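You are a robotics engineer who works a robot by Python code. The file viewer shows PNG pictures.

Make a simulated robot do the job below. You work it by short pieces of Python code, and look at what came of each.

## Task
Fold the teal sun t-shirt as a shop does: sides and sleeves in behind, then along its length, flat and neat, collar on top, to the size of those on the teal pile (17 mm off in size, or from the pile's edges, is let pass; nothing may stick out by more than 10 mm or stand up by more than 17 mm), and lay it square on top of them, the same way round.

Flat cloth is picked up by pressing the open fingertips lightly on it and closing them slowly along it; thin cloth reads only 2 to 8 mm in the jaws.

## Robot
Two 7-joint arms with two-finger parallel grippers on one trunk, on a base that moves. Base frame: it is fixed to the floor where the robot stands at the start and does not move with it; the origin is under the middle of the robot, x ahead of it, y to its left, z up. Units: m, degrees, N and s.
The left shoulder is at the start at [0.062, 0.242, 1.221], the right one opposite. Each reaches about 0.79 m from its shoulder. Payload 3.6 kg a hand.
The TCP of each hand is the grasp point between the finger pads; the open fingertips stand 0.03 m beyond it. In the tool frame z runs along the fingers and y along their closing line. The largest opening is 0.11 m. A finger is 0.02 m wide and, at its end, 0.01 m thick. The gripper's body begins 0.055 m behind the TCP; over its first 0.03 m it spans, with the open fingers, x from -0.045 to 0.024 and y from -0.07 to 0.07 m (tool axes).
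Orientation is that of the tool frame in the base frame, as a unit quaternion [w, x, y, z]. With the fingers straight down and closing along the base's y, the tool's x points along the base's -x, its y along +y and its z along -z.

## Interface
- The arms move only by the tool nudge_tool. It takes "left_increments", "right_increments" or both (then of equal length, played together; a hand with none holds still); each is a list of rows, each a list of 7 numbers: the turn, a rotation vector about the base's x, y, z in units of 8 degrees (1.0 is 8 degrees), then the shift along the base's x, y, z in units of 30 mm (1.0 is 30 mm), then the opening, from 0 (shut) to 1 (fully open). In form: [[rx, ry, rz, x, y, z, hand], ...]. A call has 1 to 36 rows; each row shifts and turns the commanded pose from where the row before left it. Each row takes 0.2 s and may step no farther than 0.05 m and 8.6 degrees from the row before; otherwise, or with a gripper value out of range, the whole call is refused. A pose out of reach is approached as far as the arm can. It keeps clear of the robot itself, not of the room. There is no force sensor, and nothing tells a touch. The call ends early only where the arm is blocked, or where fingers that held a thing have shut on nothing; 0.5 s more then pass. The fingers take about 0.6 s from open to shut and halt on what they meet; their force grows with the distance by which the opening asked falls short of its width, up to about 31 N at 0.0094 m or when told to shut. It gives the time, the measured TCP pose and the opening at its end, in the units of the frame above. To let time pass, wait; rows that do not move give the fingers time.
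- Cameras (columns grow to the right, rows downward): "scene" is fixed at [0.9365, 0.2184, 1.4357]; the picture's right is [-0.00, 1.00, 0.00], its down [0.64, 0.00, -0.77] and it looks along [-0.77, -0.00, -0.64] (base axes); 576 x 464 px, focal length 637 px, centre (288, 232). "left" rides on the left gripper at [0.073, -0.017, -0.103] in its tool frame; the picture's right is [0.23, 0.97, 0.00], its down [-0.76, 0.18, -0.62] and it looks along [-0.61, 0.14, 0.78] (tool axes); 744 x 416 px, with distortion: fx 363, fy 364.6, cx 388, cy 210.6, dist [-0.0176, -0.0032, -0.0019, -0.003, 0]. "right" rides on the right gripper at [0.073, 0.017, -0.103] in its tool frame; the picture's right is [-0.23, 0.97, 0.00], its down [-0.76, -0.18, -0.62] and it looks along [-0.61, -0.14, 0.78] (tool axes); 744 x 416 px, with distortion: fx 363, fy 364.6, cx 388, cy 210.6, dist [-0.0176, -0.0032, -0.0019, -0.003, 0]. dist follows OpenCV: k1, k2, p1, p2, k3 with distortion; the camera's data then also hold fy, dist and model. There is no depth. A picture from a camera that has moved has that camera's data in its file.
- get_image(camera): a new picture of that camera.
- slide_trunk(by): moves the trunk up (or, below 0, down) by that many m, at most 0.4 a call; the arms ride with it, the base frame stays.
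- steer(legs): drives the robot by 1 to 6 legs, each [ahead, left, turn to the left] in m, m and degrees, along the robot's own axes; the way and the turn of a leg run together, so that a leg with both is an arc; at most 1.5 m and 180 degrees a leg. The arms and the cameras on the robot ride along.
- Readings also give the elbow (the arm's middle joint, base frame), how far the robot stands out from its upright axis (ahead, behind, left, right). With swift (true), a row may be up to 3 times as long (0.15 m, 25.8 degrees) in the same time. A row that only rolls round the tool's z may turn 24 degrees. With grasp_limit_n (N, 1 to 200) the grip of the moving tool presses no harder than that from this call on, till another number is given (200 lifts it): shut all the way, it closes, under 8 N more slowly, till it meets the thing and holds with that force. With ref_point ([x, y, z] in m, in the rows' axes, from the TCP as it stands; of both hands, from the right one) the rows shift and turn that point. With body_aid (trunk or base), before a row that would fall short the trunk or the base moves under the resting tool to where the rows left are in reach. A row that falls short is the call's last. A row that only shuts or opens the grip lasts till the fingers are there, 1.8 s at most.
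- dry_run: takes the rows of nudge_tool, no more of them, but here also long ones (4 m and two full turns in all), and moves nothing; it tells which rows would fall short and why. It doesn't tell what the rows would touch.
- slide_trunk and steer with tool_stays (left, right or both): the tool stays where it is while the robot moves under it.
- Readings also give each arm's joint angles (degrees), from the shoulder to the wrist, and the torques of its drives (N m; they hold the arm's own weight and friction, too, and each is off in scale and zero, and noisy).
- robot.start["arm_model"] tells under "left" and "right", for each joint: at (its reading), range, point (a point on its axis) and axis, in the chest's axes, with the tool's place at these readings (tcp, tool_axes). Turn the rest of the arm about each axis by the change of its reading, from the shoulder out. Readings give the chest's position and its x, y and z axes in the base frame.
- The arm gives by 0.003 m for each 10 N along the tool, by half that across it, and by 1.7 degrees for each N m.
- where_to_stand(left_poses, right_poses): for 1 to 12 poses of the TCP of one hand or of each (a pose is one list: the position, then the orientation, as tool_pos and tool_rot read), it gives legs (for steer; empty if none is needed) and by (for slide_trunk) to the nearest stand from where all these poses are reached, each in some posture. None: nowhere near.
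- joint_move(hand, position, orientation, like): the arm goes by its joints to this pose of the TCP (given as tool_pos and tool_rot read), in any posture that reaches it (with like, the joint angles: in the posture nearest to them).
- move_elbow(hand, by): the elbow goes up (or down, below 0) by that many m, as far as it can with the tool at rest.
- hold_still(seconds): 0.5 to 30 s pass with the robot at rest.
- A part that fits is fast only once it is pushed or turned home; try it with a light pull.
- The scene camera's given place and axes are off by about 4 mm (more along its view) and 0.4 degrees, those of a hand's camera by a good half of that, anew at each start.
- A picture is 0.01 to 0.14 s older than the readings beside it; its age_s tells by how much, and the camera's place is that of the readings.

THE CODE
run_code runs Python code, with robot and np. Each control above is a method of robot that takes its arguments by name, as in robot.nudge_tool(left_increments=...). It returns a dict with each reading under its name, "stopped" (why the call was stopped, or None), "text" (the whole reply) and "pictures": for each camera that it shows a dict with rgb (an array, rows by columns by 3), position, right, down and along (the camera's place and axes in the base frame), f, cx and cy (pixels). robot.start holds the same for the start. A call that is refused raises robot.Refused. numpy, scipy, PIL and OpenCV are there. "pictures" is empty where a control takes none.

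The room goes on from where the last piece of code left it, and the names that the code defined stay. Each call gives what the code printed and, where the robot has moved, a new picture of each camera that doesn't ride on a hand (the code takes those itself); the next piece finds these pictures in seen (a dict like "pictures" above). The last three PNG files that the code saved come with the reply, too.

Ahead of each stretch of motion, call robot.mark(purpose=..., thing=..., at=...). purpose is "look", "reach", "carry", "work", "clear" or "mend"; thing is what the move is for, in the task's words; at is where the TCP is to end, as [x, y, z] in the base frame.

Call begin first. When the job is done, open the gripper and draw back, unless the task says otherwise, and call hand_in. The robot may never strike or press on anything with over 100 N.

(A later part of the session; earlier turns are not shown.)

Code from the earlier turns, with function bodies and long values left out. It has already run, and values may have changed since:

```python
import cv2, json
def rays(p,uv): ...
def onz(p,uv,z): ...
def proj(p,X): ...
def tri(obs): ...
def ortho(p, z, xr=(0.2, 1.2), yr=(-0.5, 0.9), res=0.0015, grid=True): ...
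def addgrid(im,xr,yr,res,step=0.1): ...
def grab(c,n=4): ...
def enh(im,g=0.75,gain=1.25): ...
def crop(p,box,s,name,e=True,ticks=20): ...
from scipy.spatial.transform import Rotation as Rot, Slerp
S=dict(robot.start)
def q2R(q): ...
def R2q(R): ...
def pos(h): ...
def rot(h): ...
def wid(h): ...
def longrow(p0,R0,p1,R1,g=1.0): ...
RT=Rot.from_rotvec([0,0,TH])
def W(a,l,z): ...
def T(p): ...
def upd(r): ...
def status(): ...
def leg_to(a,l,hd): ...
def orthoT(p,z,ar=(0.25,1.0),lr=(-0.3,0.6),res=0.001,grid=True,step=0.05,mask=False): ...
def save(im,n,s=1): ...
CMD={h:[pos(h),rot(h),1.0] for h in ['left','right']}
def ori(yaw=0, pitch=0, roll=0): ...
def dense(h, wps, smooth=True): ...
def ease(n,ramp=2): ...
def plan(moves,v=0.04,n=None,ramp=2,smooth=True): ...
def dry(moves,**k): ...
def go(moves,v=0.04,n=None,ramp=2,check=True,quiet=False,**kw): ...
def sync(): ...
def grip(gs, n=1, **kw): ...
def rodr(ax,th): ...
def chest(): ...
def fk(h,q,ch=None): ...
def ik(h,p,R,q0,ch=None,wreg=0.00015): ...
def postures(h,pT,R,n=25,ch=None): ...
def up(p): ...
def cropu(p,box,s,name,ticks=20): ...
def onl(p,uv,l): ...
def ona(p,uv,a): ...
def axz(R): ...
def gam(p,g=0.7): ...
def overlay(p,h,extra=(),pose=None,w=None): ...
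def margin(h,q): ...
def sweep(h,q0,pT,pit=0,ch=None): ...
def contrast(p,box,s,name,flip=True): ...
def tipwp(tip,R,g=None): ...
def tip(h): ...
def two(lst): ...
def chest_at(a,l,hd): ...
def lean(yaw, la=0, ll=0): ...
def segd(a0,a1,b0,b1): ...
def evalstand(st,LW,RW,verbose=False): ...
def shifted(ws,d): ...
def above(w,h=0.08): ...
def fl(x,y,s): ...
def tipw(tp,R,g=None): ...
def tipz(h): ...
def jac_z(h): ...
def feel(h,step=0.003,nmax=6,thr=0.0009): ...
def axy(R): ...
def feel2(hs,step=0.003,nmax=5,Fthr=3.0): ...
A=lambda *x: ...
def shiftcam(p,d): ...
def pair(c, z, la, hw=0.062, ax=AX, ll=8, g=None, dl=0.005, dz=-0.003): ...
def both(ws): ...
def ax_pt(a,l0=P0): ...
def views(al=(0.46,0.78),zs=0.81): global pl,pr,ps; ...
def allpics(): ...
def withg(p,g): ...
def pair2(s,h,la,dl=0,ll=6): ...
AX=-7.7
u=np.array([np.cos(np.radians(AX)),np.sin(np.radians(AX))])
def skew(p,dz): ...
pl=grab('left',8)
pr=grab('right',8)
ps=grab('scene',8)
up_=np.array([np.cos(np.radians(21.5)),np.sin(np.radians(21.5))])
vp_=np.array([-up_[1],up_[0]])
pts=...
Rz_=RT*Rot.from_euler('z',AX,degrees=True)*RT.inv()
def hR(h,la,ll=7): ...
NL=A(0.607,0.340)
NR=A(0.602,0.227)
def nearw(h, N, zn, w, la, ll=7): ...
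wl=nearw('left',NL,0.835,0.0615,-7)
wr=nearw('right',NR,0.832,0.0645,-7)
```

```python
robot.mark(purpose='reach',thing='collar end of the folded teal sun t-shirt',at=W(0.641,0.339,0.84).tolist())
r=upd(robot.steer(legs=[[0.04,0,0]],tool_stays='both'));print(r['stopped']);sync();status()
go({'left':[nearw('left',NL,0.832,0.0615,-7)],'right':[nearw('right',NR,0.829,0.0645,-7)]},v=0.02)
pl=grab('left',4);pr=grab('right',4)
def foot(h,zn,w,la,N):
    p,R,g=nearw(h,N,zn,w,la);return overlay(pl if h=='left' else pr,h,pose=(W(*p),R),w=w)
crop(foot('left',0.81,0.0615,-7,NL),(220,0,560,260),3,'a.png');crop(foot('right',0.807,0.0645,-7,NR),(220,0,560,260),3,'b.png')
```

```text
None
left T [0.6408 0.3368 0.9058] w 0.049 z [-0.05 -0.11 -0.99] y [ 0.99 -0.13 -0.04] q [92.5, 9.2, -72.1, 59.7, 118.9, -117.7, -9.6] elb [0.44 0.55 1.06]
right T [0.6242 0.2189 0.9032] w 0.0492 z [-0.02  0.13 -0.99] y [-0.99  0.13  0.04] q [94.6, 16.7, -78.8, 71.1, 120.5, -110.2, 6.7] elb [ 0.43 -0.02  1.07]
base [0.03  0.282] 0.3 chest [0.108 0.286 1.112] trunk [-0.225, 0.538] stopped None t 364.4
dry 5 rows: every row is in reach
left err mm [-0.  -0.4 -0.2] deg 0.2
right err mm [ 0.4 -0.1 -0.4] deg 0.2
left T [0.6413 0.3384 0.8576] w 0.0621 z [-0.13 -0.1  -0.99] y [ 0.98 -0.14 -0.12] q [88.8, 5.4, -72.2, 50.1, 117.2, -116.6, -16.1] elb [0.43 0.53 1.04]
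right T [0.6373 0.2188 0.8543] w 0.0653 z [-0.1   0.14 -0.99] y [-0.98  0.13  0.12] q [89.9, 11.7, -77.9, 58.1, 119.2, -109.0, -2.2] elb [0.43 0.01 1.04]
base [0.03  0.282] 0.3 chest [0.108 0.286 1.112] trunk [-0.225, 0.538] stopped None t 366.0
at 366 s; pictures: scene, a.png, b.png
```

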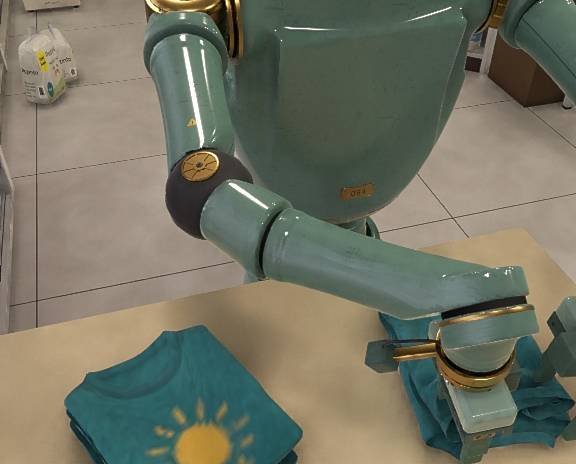

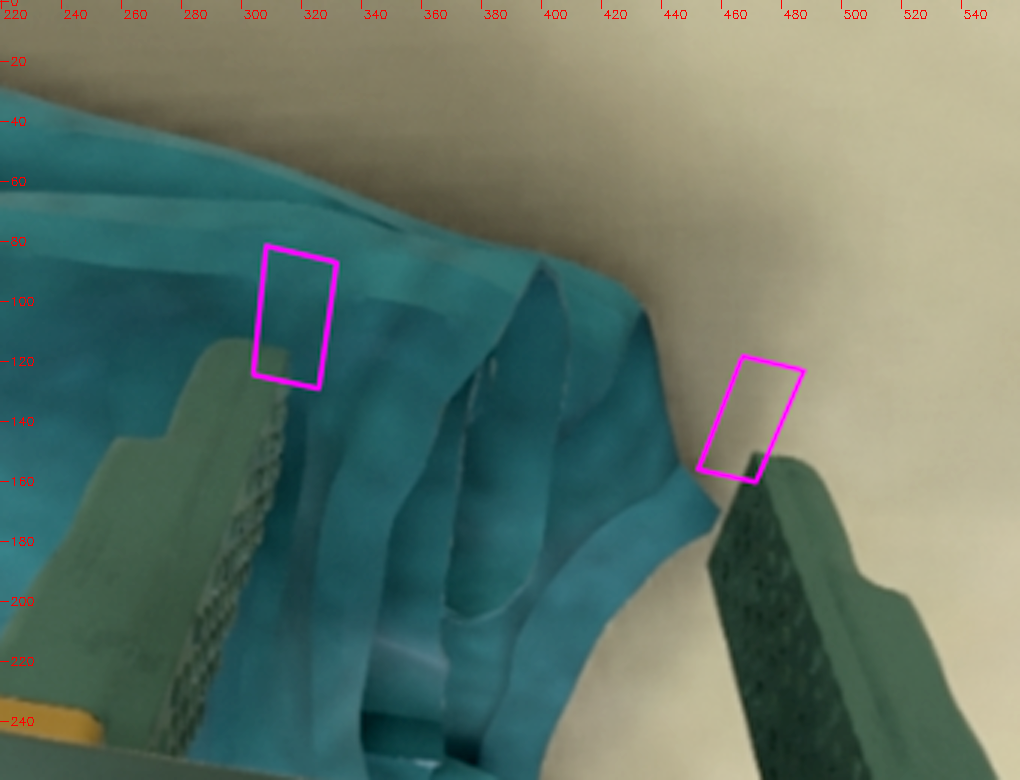

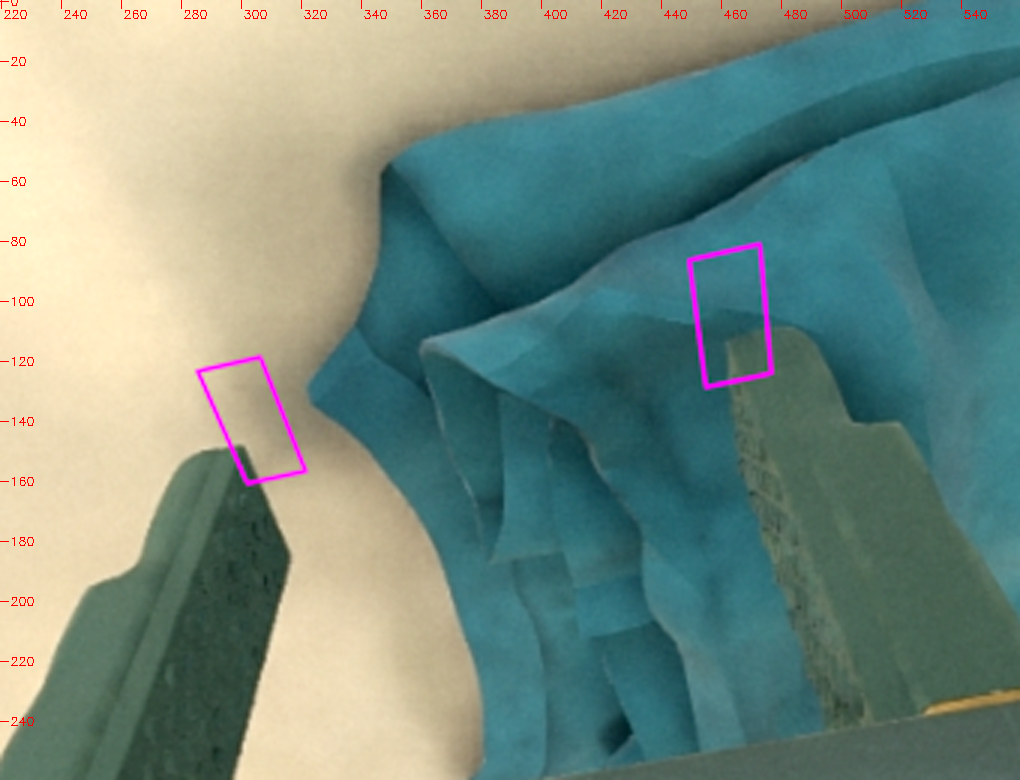

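```python
go({'left':[nearw('left',NL,0.8155,0.0625,-7)],'right':[nearw('right',NR,0.8125,0.0645,-7)]},v=0.01,quiet=True)
feel2(['left','right'],step=0.002,nmax=5)
def tips(h):
    y=axy(rot(h));y=y*np.sign(y[0]);return (tipz(h)-y*wid(h)/2).round(4),(tipz(h)+y*wid(h)/2).round(4)
print(tips('left'),tips('right'))
pl=grab('left',4);pr=grab('right',4)
crop(pl,(220,0,560,260),3,'a.png');crop(pr,(220,0,560,260),3,'b.png')
```

```text
dry 2 rows: every row is in reach
left tip z 0.8099 err mm 0.2 0.2 F 1.3
right tip z 0.8066 err mm 0.0 -0.2 F -0.1
left tip z 0.8082 err mm 0.5 0.2 F 3.4
right tip z 0.8049 err mm 0.3 -0.2 F 0.9
left tip z 0.8079 err mm 2.2 0.2 F 6.8
right tip z 0.8034 err mm 0.8 -0.2 F 0.6
right tip z 0.8014 err mm 0.8 -0.2 F 1.7
right tip z 0.8013 err mm 2.7 -0.2 F 6.8
(array([0.6072, 0.3402, 0.8115]), array([0.668 , 0.3318, 0.8043])) (array([0.6021, 0.2268, 0.8051]), array([0.6662, 0.2185, 0.7975]))
at 370 s; pictures: scene, a.png, b.png
```

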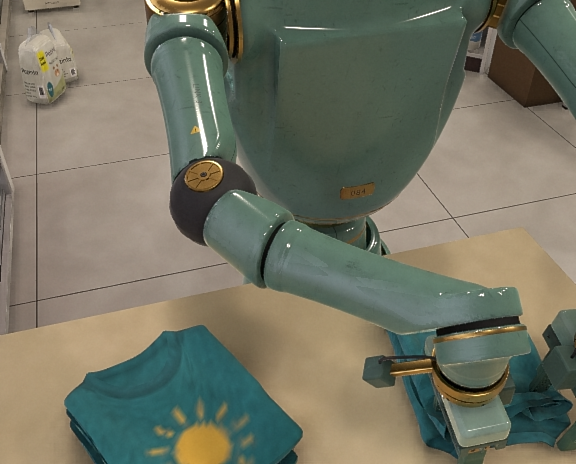

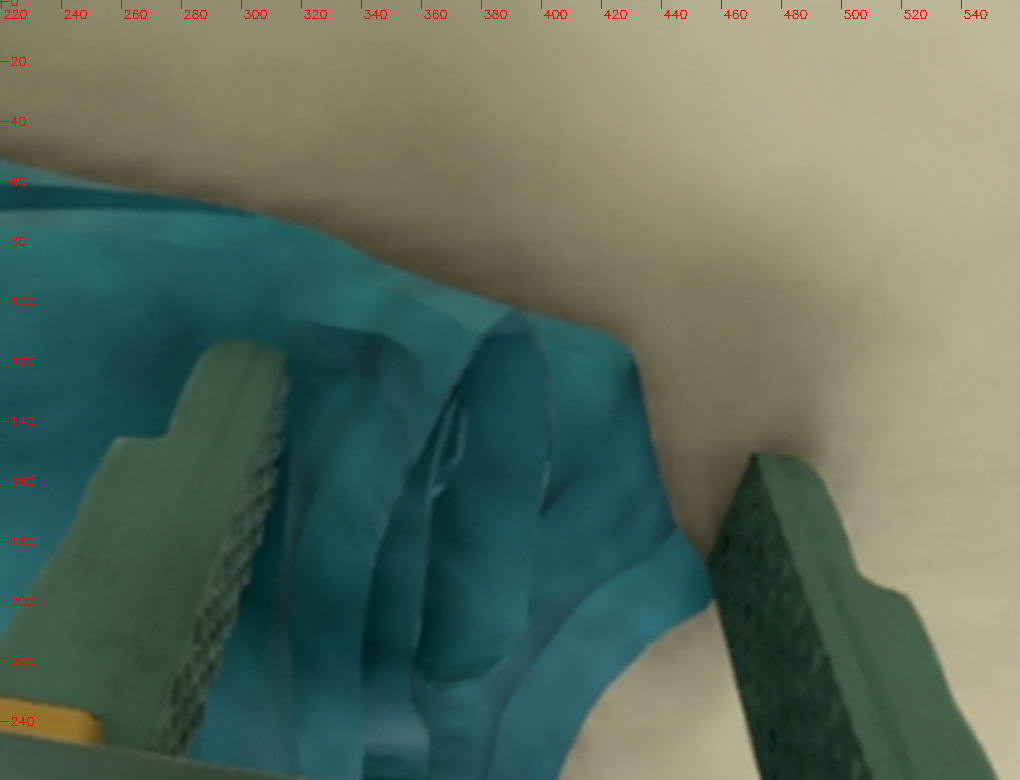

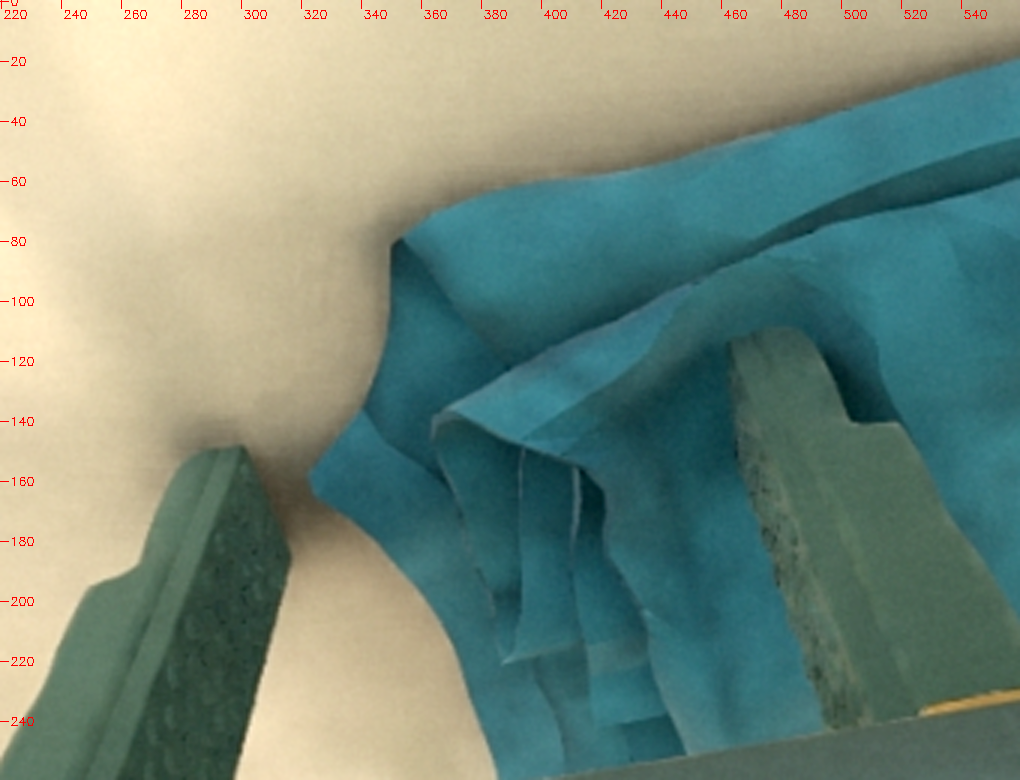

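```python
robot.mark(purpose='reach',thing='collar end of the folded teal sun t-shirt (pinch all layers)',at=W(0.62,0.338,0.838).tolist())
go({'left':[nearw('left',NL,0.8105,0.061,-10.3),nearw('left',NL,0.8105,0.05,-12.3),nearw('left',NL,0.8105,0.04,-14.5)],
    'right':[nearw('right',NR,0.8042,0.061,-7),nearw('right',NR,0.8042,0.05,-8.5),nearw('right',NR,0.8042,0.04,-10.5)]},n=6,ramp=0)
print(tips('left'),tips('right'))
pl=grab('left',4);pr=grab('right',4)
crop(pl,(220,0,560,260),3,'a.png');crop(pr,(220,0,560,260),3,'b.png')
```

```text
dry 6 rows: every row is in reach
left err mm [ 3.7 -0.8  4.7] deg 1.2
right err mm [ 0.4 -0.3  1. ] deg 0.4
left T [0.6377 0.3389 0.8391] w 0.0407 z [-0.24 -0.09 -0.97] y [ 0.96 -0.15 -0.23] q [88.4, -0.5, -71.2, 36.5, 120.1, -121.0, -21.0] elb [0.43 0.5  1.04]
right T [0.6268 0.22   0.8309] w 0.0405 z [-0.16  0.14 -0.98] y [-0.98  0.12  0.18] q [87.6, 10.8, -78.1, 56.2, 119.9, -109.4, -3.2] elb [0.43 0.01 1.03]
base [0.03  0.282] 0.3 chest [0.109 0.285 1.112] trunk [-0.225, 0.538] stopped None t 371.5
(array([0.6109, 0.3393, 0.8148]), array([0.65  , 0.3332, 0.8055])) (array([0.6023, 0.2266, 0.8051]), array([0.6418, 0.2217, 0.798 ]))
at 371 s; pictures: scene, a.png, b.png
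```

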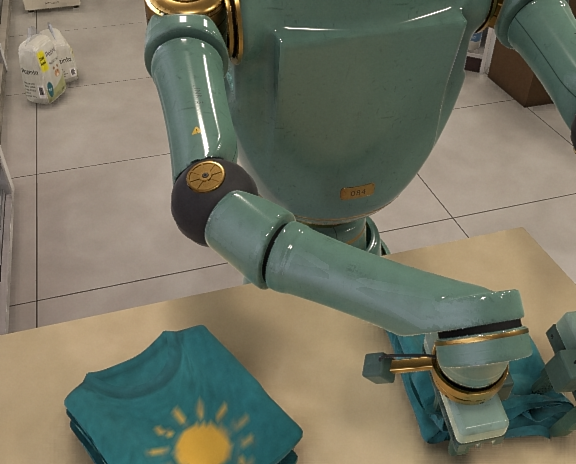

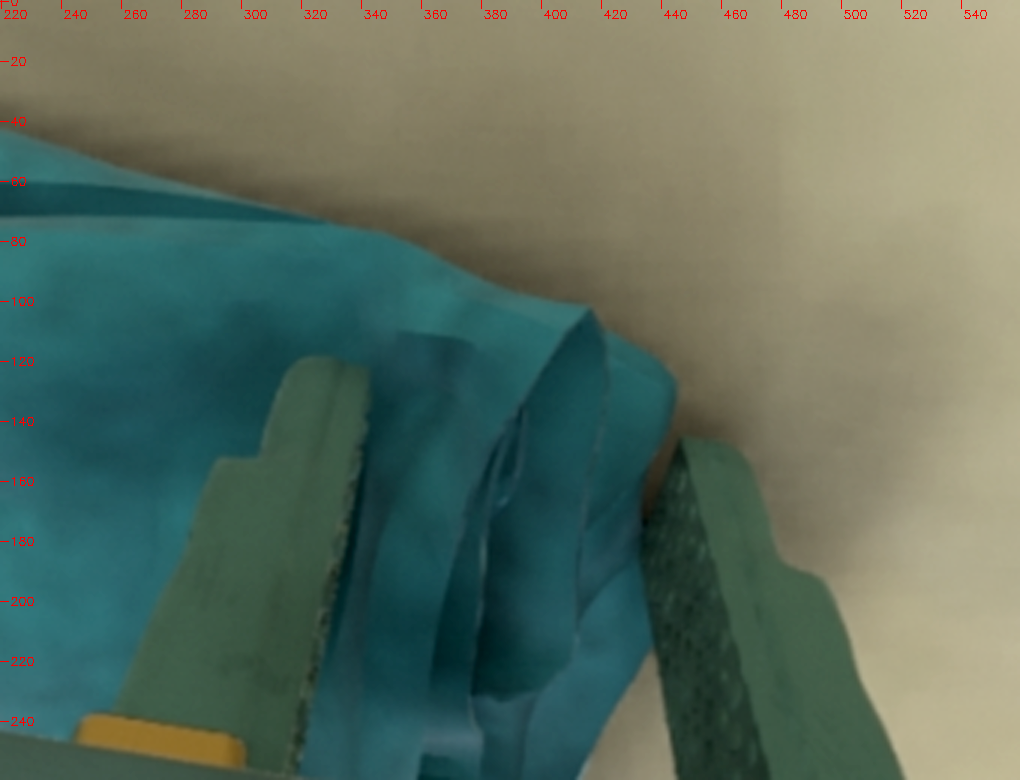

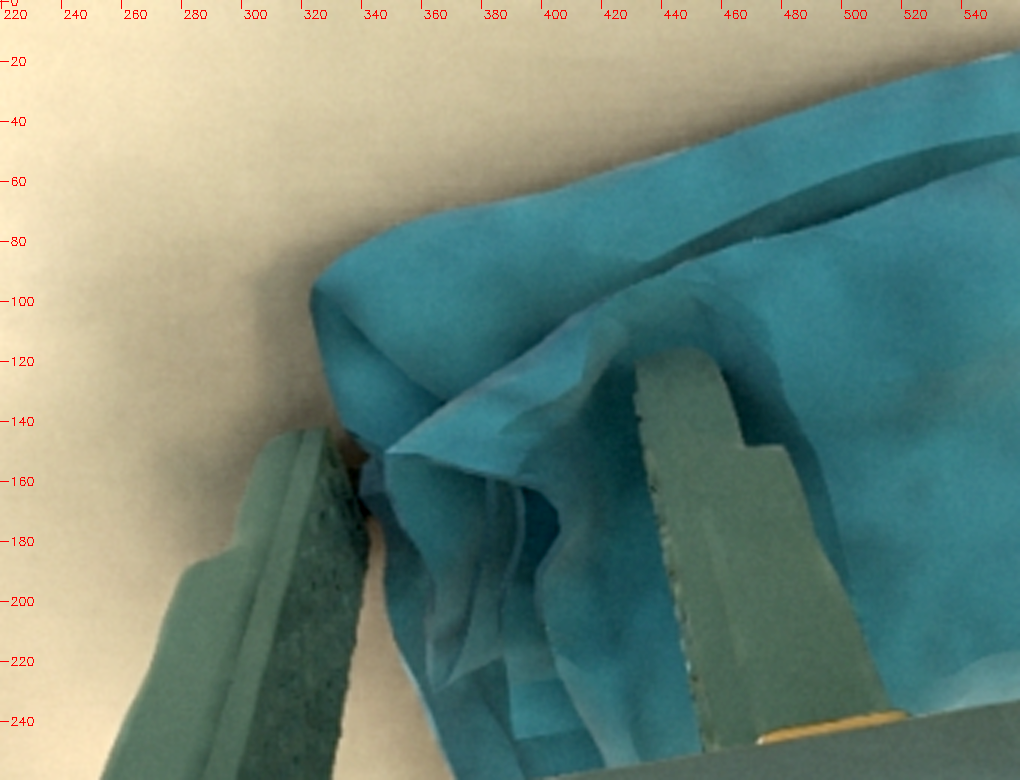

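```python
go({'left':[nearw('left',NL,0.8108,0.032,-10.5),nearw('left',NL,0.8102,0.022,-10)],
    'right':[nearw('right',NR,0.8042,0.031,-11),nearw('right',NR,0.8042,0.022,-11)]},n=4,ramp=0)
print(tips('left'),tips('right'))
pl=grab('left',4);pr=grab('right',4)
crop(pl,(220,30,560,290),3,'a.png');crop(pr,(220,30,560,290),3,'b.png')
```

```text
dry 4 rows: every row is in reach
left err mm [ 0.6 -1.2  1.7] deg 0.5
RESYNC left clock: 373.3
left_tool_pos: [0.4963, 0.5085, 0.8393]
left_tool_rot: [-0.011, 0.644, 0.757, -0.109]
left_gripper_width: 0.0212
left_joint angles: [86.2, 6.2, -71.9, 51.8, 119.0, -118.6, -14.3]
left_joint torques: [21.25, -0.33, 3.56, 2.81, 0.3, -0.11, -0.07]
left_elbow: [0.2539, 0.637, 1.027]
right_tool_pos: [0.525, 0.3931, 0.8319]
right_tool_rot: [0.033, 0.758, -0.642, -0.106]
right_gripper_width:
right err mm [-0.5 -0.   0.5] deg 0.2
RESYNC right clock: 373.3
left_tool_pos: [0.4963, 0.5085, 0.8393]
left_tool_rot: [-0.011, 0.644, 0.757, -0.109]
left_gripper_width: 0.0212
left_joint angles: [86.2, 6.2, -71.9, 51.8, 119.0, -118.6, -14.3]
left_joint torques: [21.25, -0.33, 3.56, 2.81, 0.3, -0.11, -0.07]
left_elbow: [0.2539, 0.637, 1.027]
right_tool_pos: [0.525, 0.3931, 0.8319]
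right_tool_rot: [0.033, 0.758, -0.642, -0.106]
right_gripper_width:
left T [0.6239 0.3401 0.8393] w 0.0212 z [-0.19 -0.1  -0.98] y [ 0.97 -0.15 -0.18] q [86.2, 6.2, -71.9, 51.8, 119.0, -118.6, -14.3] elb [0.43 0.53 1.03]
right T [0.6174 0.2214 0.8319] w 0.0219 z [-0.17  0.14 -0.98] y [-0.98  0.12  0.19] q [87.3, 12.2, -78.4, 59.5, 120.8, -109.6, -1.0] elb [0.43 0.01 1.03]
base [0.03  0.282] 0.3 chest [0.108 0.286 1.112] trunk [-0.225, 0.538] stopped stopped in row 4 (left hand): the held thing left the tool; the commanded pose is now the measured one t 373.3
(array([0.6077, 0.3387, 0.8119]), array([0.6284, 0.3356, 0.8081])) (array([0.6016, 0.2269, 0.8047]), array([0.623 , 0.2243, 0.8006]))
at 373 s; pictures: scene, a.png, b.png
```

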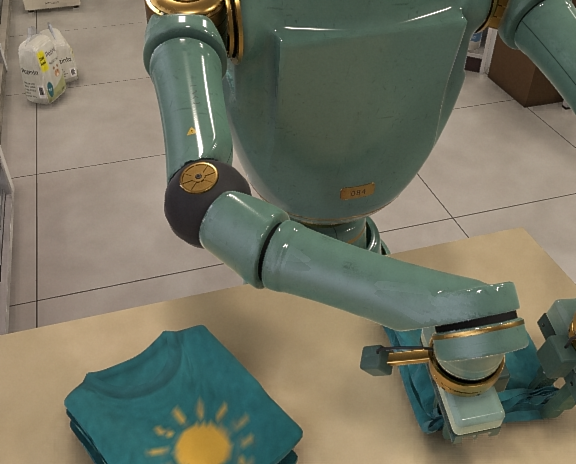

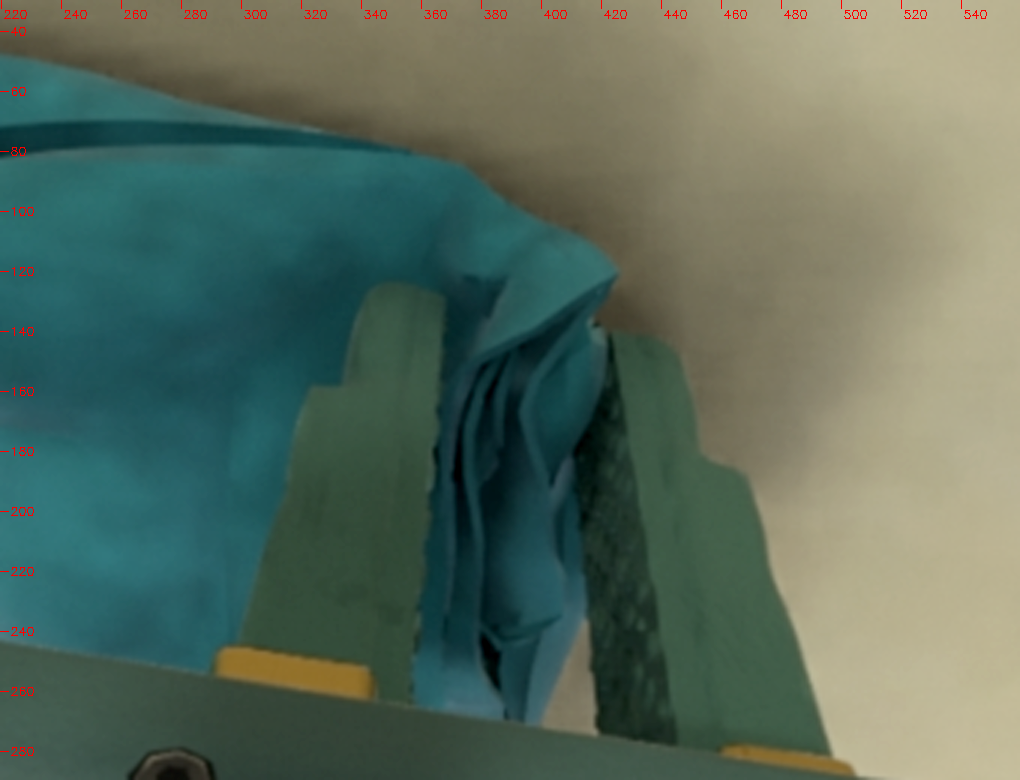

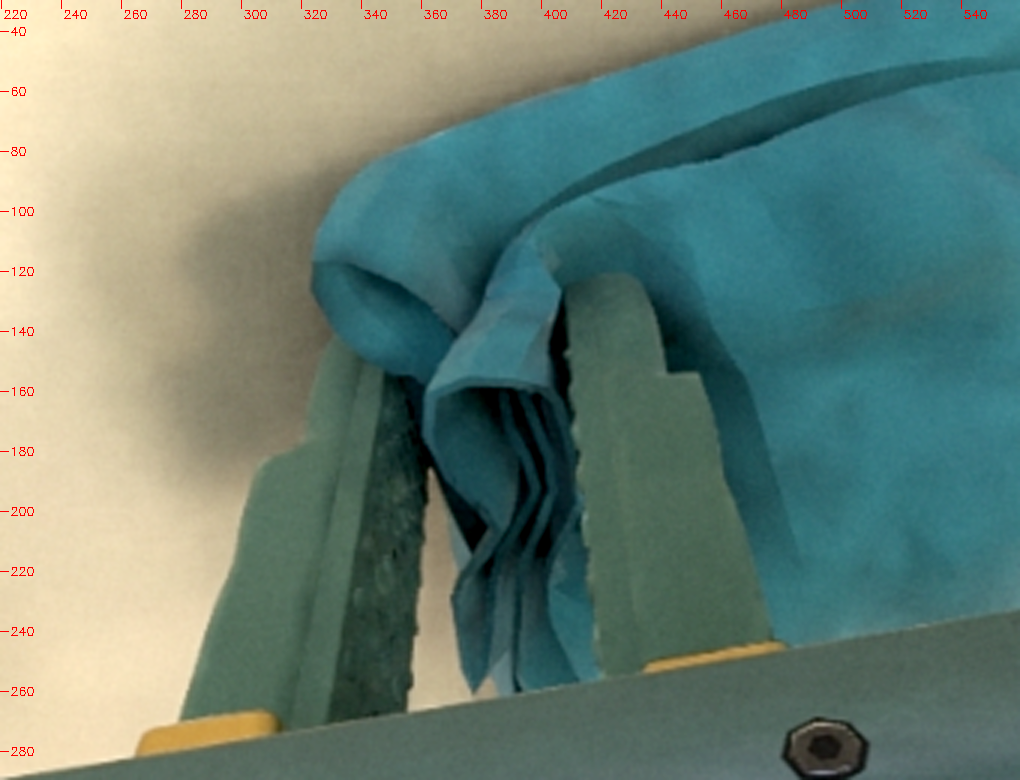

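```python
go({'left':[nearw('left',NL+[0.001,0],0.8105,0.012,-10)],'right':[nearw('right',NR+[0.001,0],0.8042,0.012,-10.5)]},n=2,ramp=0,quiet=True)
grip({'left':0,'right':0})
status();print(tips('left'),tips('right'))
pl=grab('left',4);pr=grab('right',4)
crop(pl,(220,30,560,290),3,'a.png');crop(pr,(220,30,560,290),3,'b.png')
```

```text
dry 2 rows: every row is in reach
grip {'left': 0.0083, 'right': 0.008} None
left T [0.6186 0.3415 0.841 ] w 0.0083 z [-0.19 -0.1  -0.98] y [ 0.97 -0.14 -0.17] q [85.8, 7.8, -72.1, 55.3, 119.1, -118.3, -12.6] elb [0.43 0.54 1.02]
right T [0.6129 0.2227 0.8345] w 0.008 z [-0.16  0.14 -0.98] y [-0.98  0.12  0.18] q [87.3, 13.0, -78.5, 61.9, 120.5, -109.3, 0.1] elb [0.43 0.   1.03]
base [0.03  0.282] 0.3 chest [0.108 0.286 1.112] trunk [-0.225, 0.538] stopped None t 375.1
(array([0.6089, 0.339 , 0.8124]), array([0.617 , 0.3378, 0.811 ])) (array([0.6042, 0.2274, 0.8059]), array([0.612 , 0.2265, 0.8045]))
at 375 s; pictures: scene, a.png, b.png
```

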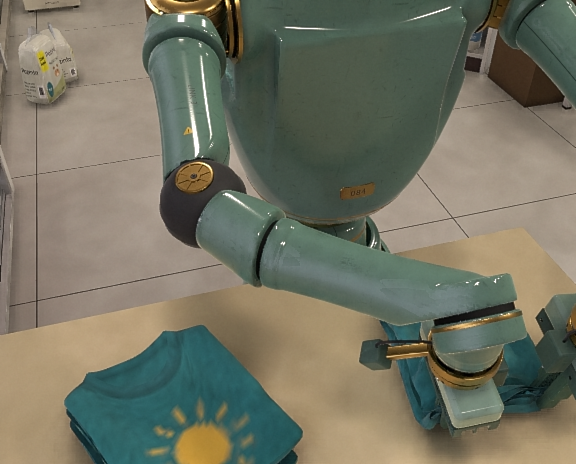

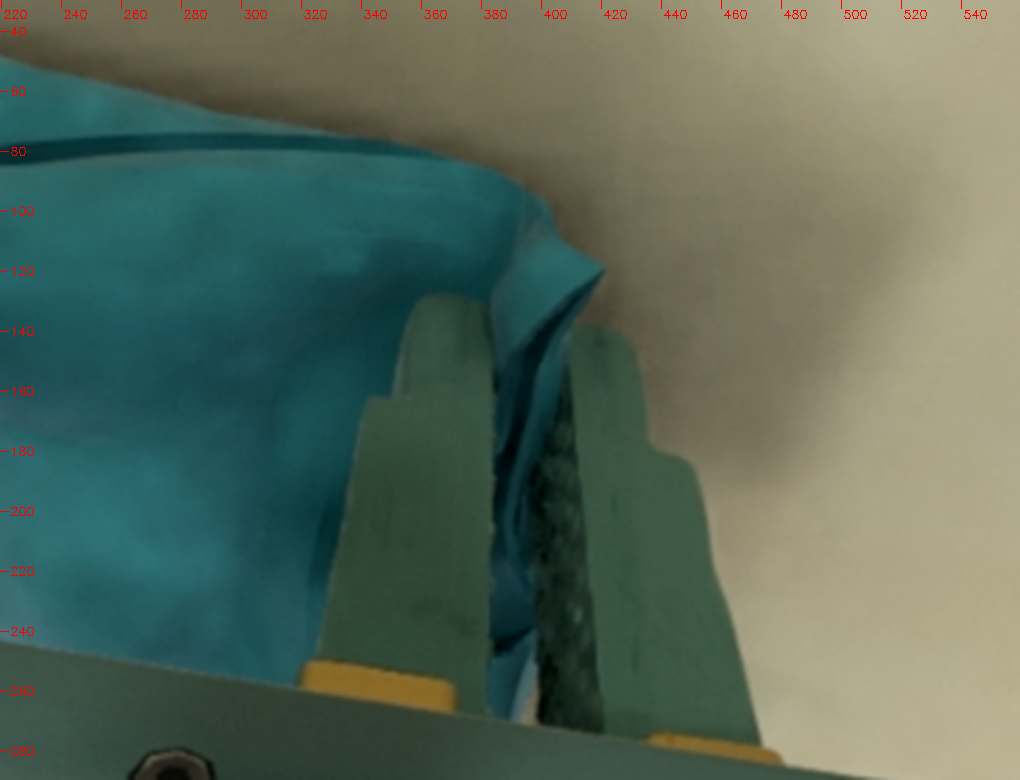

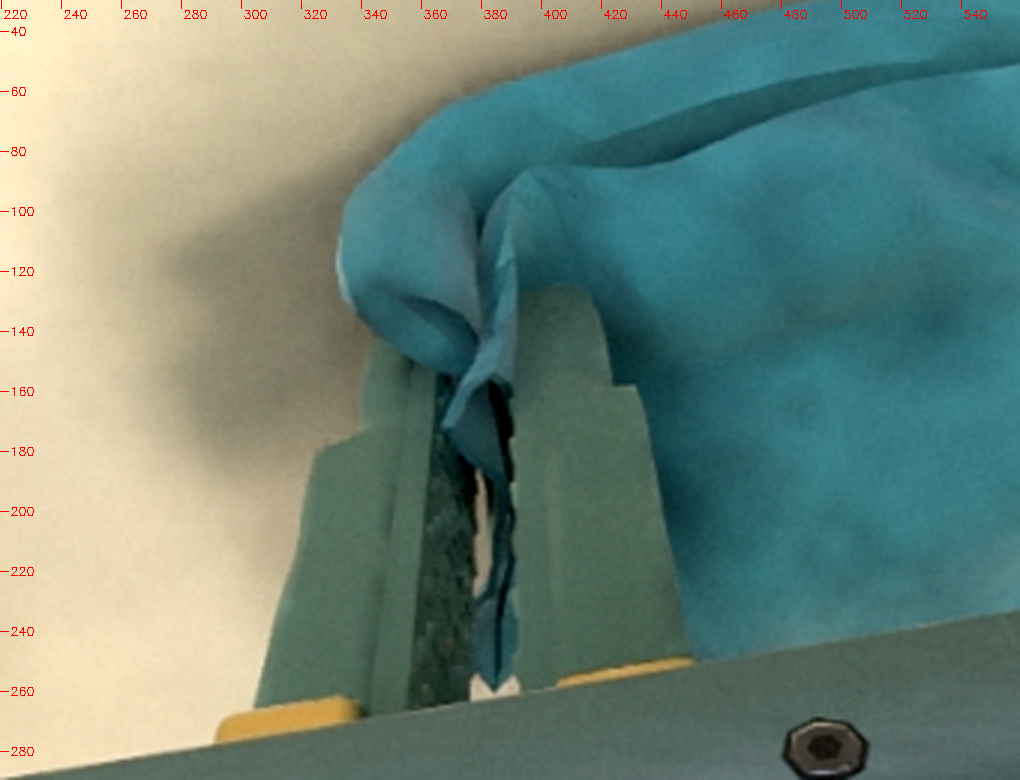

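```python
nn=A(-u[1],u[0])
TL0=tipz('left').copy();TR0=tipz('right').copy();print(TL0,TR0)
def arcw(phi,la,r=0.172,ll=7):
    # turn both pinch points about the fold line by phi (deg)
    out=[];s,c=np.sin(np.radians(phi)),np.cos(np.radians(phi))
    for h,T0,rr in(('left',TL0,r),('right',TR0,r+0.008)):
        p=T0+A(*(u*(rr*c-rr)),rr*s)
        if h=='right': p=p+A(0,0,0.003*min(1,phi/10))
        out.append(tipw(p,hR(h,la,ll),0))
    return out
robot.mark(purpose='carry',thing='folded teal sun t-shirt',at=W(0.60,0.34,0.90).tolist())
go(both([arcw(8,-9),arcw(20,-6)]),v=0.02)
pl=grab('left',4);pr=grab('right',4);ps=grab('scene',4)
save(np.vstack([enh(pl['rgb']),enh(pr['rgb'])]),'h.png',1.3);crop(ps,(360,280,576,464),5,'c.png')
```

```text
[0.61296602 0.33842608 0.81168917] [0.60811307 0.22696566 0.80518617]
dry 6 rows: every row is in reach
left err mm [-0.   1.3 -0.5] deg 0.2
right err mm [0.1 0.6 0. ] deg 0.3
left T [0.6062 0.3443 0.8996] w 0.0078 z [-0.12 -0.11 -0.99] y [ 0.98 -0.14 -0.1 ] q [90.7, 13.5, -72.7, 68.9, 124.8, -121.4, -2.4] elb [0.43 0.57 1.05]
right T [0.6001 0.225  0.8994] w 0.0076 z [-0.08  0.13 -0.99] y [-0.99  0.13  0.1 ] q [93.9, 17.5, -79.2, 74.7, 124.4, -112.1, 10.8] elb [ 0.43 -0.02  1.07]
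base [0.03  0.282] 0.3 chest [0.108 0.286 1.112] trunk [-0.225, 0.538] stopped None t 376.7
at 379 s; pictures: scene, h.png, c.png
```

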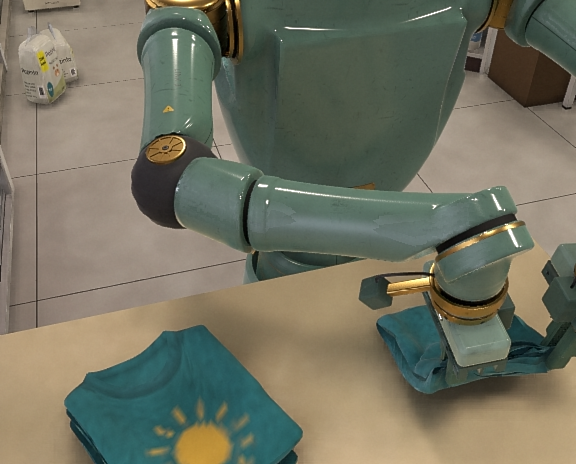

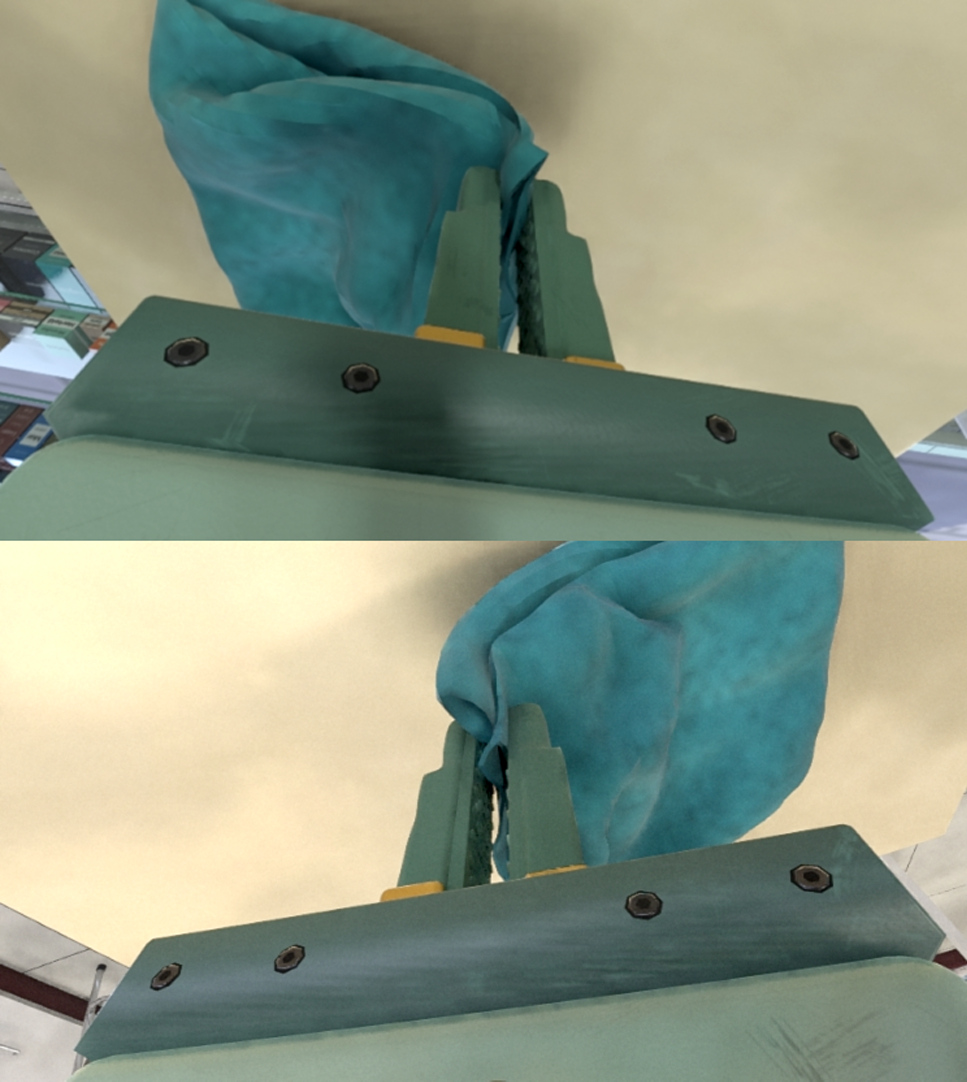

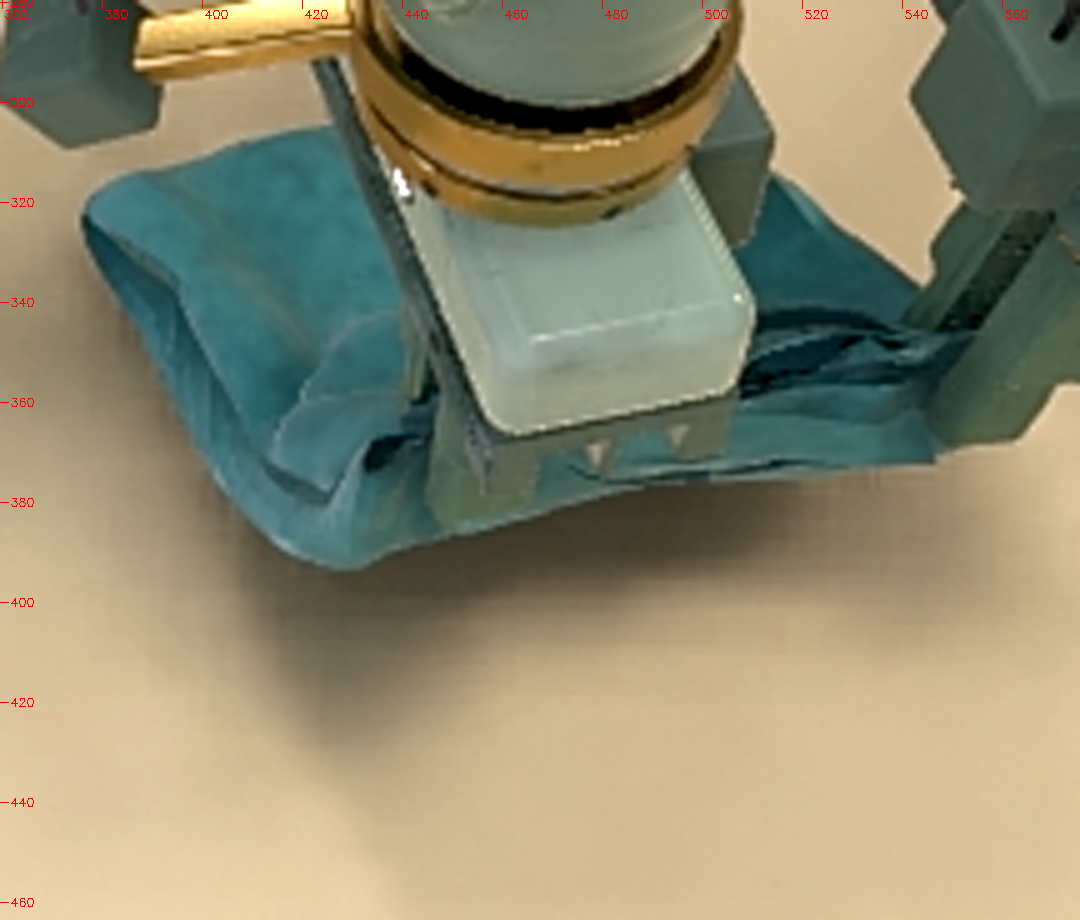

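```python
AXP=21.5
RzP=RT*Rot.from_euler('z',AXP,degrees=True)*RT.inv()
def UV(U,V): return up_*U+vp_*V
def toUV(p): p=np.atleast_2d(p);return np.c_[p[:,:2]@up_,p[:,:2]@vp_,p[:,2]]
d=(TL0[:2]-TR0[:2]);DN=d@nn;print('spread',DN,d@u)
def layw(U,z,la,phi,V=-0.262,g=0,ll=7,ax=0,sk=0.008):
    # U,z: left pinch point (right-hand frame); phi: slope of the cloth (90 = hanging)
    c,s=np.cos(np.radians(phi)),np.sin(np.radians(phi))
    Ra=RT*Rot.from_euler('z',AXP+ax,degrees=True)*RT.inv();t=np.radians(ax)
    llk=np.degrees(np.arctan(np.tan(np.radians(ll))/np.cos(np.radians(la))))
    L=A(*(UV(U-0.0645*t,V+0.0645)-[0.003,0.005]),z+0.003);R=A(*UV(U-sk*c+0.052*t,V-0.052),z+sk*s)
    return tipw(L,Ra*lean(-90,la,-llk),g),tipw(R,Ra*lean(90,la,llk),g)
path=[layw(0.62,1.05,25,90),layw(0.61,1.02,28,85),layw(0.53,0.99,38,55),layw(0.46,0.925,48,25),layw(0.43,0.868,55,3),layw(0.38,0.89,55,3)]
L_,R_=layw(0.43,0.868,55,3);print(np.linalg.norm((L_[0]+0.03*axz(L_[1])-R_[0]-0.03*axz(R_[1]))),np.linalg.norm(TL0-TR0-[0,0,0.003]))
def evalst(U,V,hd,dz,path,verbose=False):
    b=UV(U,V);cp,cR=chest_at(b[0],b[1],hd);ch=(cp+[0,0,dz],cR)
    q={h:list(S[h+'_joint angles']) for h in('left','right')};worst=0;dm=9;mg=99
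    for wl,wr in path:
        G={}
        for h,w in(('left',wl),('right',wr)):
            qq,e,ea=ik(h,W(*w[0]),w[1],q[h],ch);q[h]=qq;p,R,pts=fk(h,qq,ch);G[h]=[pts[1],pts[3],pts[5],p];worst=max(worst,e+ea/500);mg=min(mg,margin(h,qq))
            if verbose:print(h,qq.round(0),round(e,3),toUV(T(pts[[3,5]])).round(2).tolist())
        dm=min(dm,min(segd(G['left'][i],G['left'][i+1],G['right'][j],G['right'][j+1]) for i in range(3) for j in range(3)))
    return round(worst,3),round(dm,3),round(mg)
for st in [(-0.13,-0.257,21.5,0),(-0.13,-0.257,21.5,0.11),(-0.13,-0.20,10,0),(-0.13,-0.1,0,0),(-0.13,-0.1,0,0.1),(-0.10,-0.257,21.5,0.11)]:
    print(st,UV(*st[:2]).round(3),evalst(*st,path))
evalst(-0.13,-0.257,21.5,0,path,True);evalst(-0.13,-0.257,21.5,0.11,path,True)
im=ps['rgb'].copy();b=UV(-0.13,-0.257)
c=np.array([W(b[0]+0.33*np.cos(t),b[1]+0.33*np.sin(t),0) for t in np.linspace(0,6.3,40)]);cv2.polylines(im,[proj(ps,c)[0].astype(np.int32)],True,(255,0,0),1);save(im,'s.png',1.5)
```

```text
spread 0.11110563218285191 -0.01012496494148102
0.11302701894101749 0.11162099918300954
(-0.13, -0.257, 21.5, 0) [-0.027 -0.287] (np.float64(0.001), np.float64(0.12), 10)
(-0.13, -0.257, 21.5, 0.11) [-0.027 -0.287] (np.float64(0.0), np.float64(0.12), 22)
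(-0.13, -0.2, 10, 0) [-0.048 -0.234] (np.float64(0.032), np.float64(0.12), 6)
(-0.13, -0.1, 0, 0) [-0.084 -0.141] (np.float64(0.063), np.float64(0.12), 5)
(-0.13, -0.1, 0, 0.1) [-0.084 -0.141] (np.float64(0.051), np.float64(0.12), 5)
(-0.1, -0.257, 21.5, 0.11) [ 0.001 -0.276] (np.float64(0.0), np.float64(0.12), 17)
left [113.  -2. -74.  29. 105. -98. -29.] 0.0 [[0.27, -0.05, 1.17], [0.52, -0.17, 1.25]]
right [116.  -5. -80.  22. 111. -95. -34.] 0.0 [[0.27, -0.44, 1.18], [0.53, -0.34, 1.26]]
left [109.   7. -77.  50. 101. -94. -19.] 0.0 [[0.28, -0.0, 1.15], [0.5, -0.17, 1.22]]
right [112.   7. -83.  47. 106. -90. -22.] 0.0 [[0.28, -0.5, 1.16], [0.51, -0.34, 1.22]]
left [104.  23. -81.  93.  87. -94.   9.] 0.0 [[0.27, 0.08, 1.12], [0.39, -0.17, 1.17]]
right [109.  24. -87.  93.  89. -89.   8.] 0.0 [[0.26, -0.6, 1.14], [0.39, -0.34, 1.17]]
left [  94.   29.  -87.  117.   66. -100.   30.] 0.0 [[0.25, 0.11, 1.07], [0.29, -0.17, 1.07]]
right [ 99.  30. -92. 118.  66. -96.  32.] 0.0 [[0.25, -0.63, 1.09], [0.29, -0.34, 1.07]]
left [  85.   29.  -94.  122.   47. -103.   40.] 0.0 [[0.24, 0.11, 1.02], [0.25, -0.17, 1.0]]
right [  89.   30.  -99.  123.   46. -101.   43.] 0.0 [[0.24, -0.63, 1.03], [0.24, -0.34, 0.99]]
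left [  83.   29.  -92.  133.   55. -119.   49.] 0.0 [[0.24, 0.11, 1.01], [0.2, -0.17, 1.02]]
right [  88.   30.  -97.  134.   55. -116.   52.] 0.0 [[0.24, -0.63, 1.03], [0.19, -0.34, 1.02]]
left [101.   4. -76.  44.  94. -89. -25.] 0.0 [[0.28, -0.02, 1.21], [0.52, -0.17, 1.25]]
right [104.   4. -81.  40.  99. -86. -28.] 0.0 [[0.28, -0.49, 1.23], [0.53, -0.34, 1.26]]
left [ 97.   9. -78.  55.  88. -84. -19.] 0.0 [[0.28, 0.01, 1.19], [0.5, -0.17, 1.22]]
right [100.   9. -84.  53.  93. -81. -21.] 0.0 [[0.28, -0.52, 1.21], [0.51, -0.34, 1.22]]
left [ 89.  23. -81.  93.  70. -88.   8.] 0.0 [[0.26, 0.08, 1.15], [0.39, -0.17, 1.17]]
right [ 94.  24. -87.  93.  72. -84.   9.] 0.0 [[0.26, -0.6, 1.17], [0.39, -0.34, 1.17]]
left [ 76.  28. -87. 110.  45. -92.  26.] 0.0 [[0.23, 0.11, 1.09], [0.29, -0.17, 1.07]]
right [ 80.  29. -92. 111.  45. -90.  28.] 0.0 [[0.23, -0.62, 1.11], [0.29, -0.34, 1.07]]
left [ 68.  28. -94. 110.  24. -90.  34.] 0.0 [[0.2, 0.11, 1.05], [0.25, -0.17, 1.0]]
right [ 71.  29. -98. 111.  25. -90.  37.] 0.0 [[0.21, -0.62, 1.06], [0.24, -0.34, 0.99]]
left [  63.   29.  -92.  122.   27. -103.   37.] 0.0 [[0.19, 0.11, 1.04], [0.2, -0.17, 1.02]]
right [  67.   30.  -96.  122.   27. -103.   41.] 0.0 [[0.19, -0.63, 1.05], [0.19, -0.34, 1.02]]
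at 379 s; pictures: s.png
```

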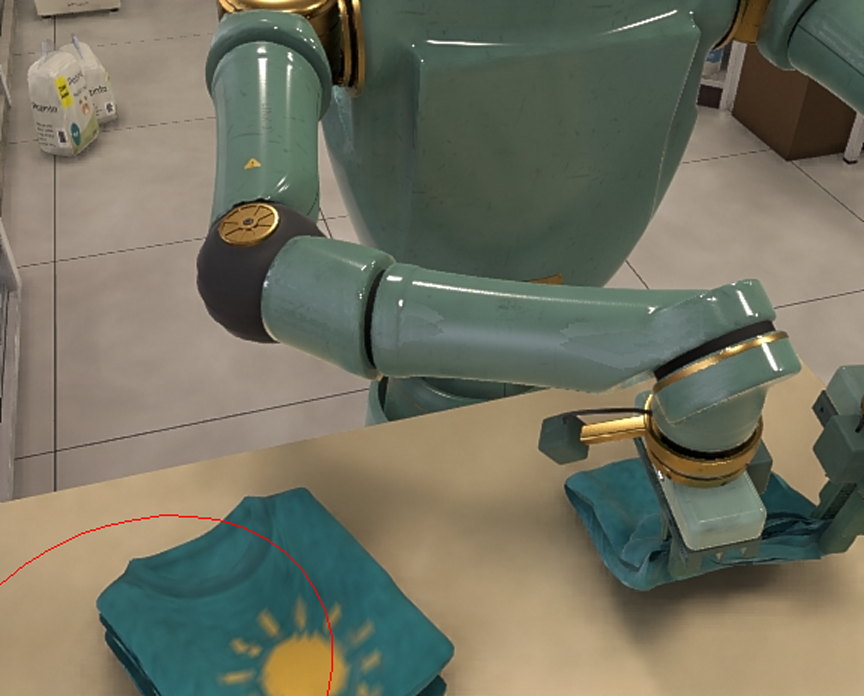

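```python
def liftw(du,h,la,phi,ll=7):
    s,c=np.sin(np.radians(phi)),np.cos(np.radians(phi))
    llk=np.degrees(np.arctan(np.tan(np.radians(ll))/np.cos(np.radians(la))))
    L=TL0+A(*(u*du),h);R=TR0+A(*(u*(du+0.008*(c-1))),h+0.008*s+0.003)
    return tipw(L,hR('left',la,llk),0),tipw(R,hR('right',la,llk),0)
robot.mark(purpose='carry',thing='folded teal sun t-shirt',at=W(0.55,0.345,1.08).tolist())
go(both([liftw(-0.03,0.11,5,45),liftw(-0.052,0.16,16,80)]),v=0.025)
r=upd(robot.slide_trunk(by=0.085));print(r['stopped']);sync();CMD['left'][2]=CMD['right'][2]=0;status()
pl=grab('left',4);pr=grab('right',4);ps=grab('scene',4)
save(np.vstack([enh(pl['rgb']),enh(pr['rgb'])]),'h.png',1.3);crop(ps,(330,100,576,400),3,'c.png')
```

```text
dry 8 rows: every row is in reach
left err mm [-0.2  0.3 -1. ] deg 0.2
right err mm [ 0.8 -0.2  0.1] deg 0.3
left T [0.5536 0.3504 0.9993] w 0.0078 z [ 0.26 -0.16 -0.95] y [ 0.95 -0.11  0.27] q [98.7, 26.6, -71.3, 105.2, 117.0, -116.5, 16.9] elb [0.42 0.64 1.1 ]
right T [0.5422 0.2321 1.0048] w 0.0076 z [ 0.28  0.08 -0.96] y [-0.95  0.14 -0.27] q [108.1, 25.0, -81.6, 106.3, 118.4, -111.7, 34.9] elb [ 0.42 -0.06  1.14]
base [0.03  0.282] 0.3 chest [0.109 0.286 1.112] trunk [-0.225, 0.538] stopped None t 380.9
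None
left T [0.5546 0.351  1.0826] w 0.0078 z [ 0.26 -0.16 -0.95] y [ 0.95 -0.11  0.28] q [103.0, 26.7, -83.6, 98.1, 115.6, -101.8, 5.8] elb [0.39 0.64 1.22]
right T [0.5422 0.2331 1.0877] w 0.0076 z [ 0.29  0.08 -0.95] y [-0.95  0.15 -0.27] q [110.4, 23.8, -91.6, 99.8, 117.0, -99.6, 25.2] elb [ 0.39 -0.05  1.26]
base [0.03  0.282] 0.3 chest [0.079 0.286 1.196] trunk [-0.31, 0.453] stopped None t 382.6
at 383 s; pictures: scene, h.png, c.png
```

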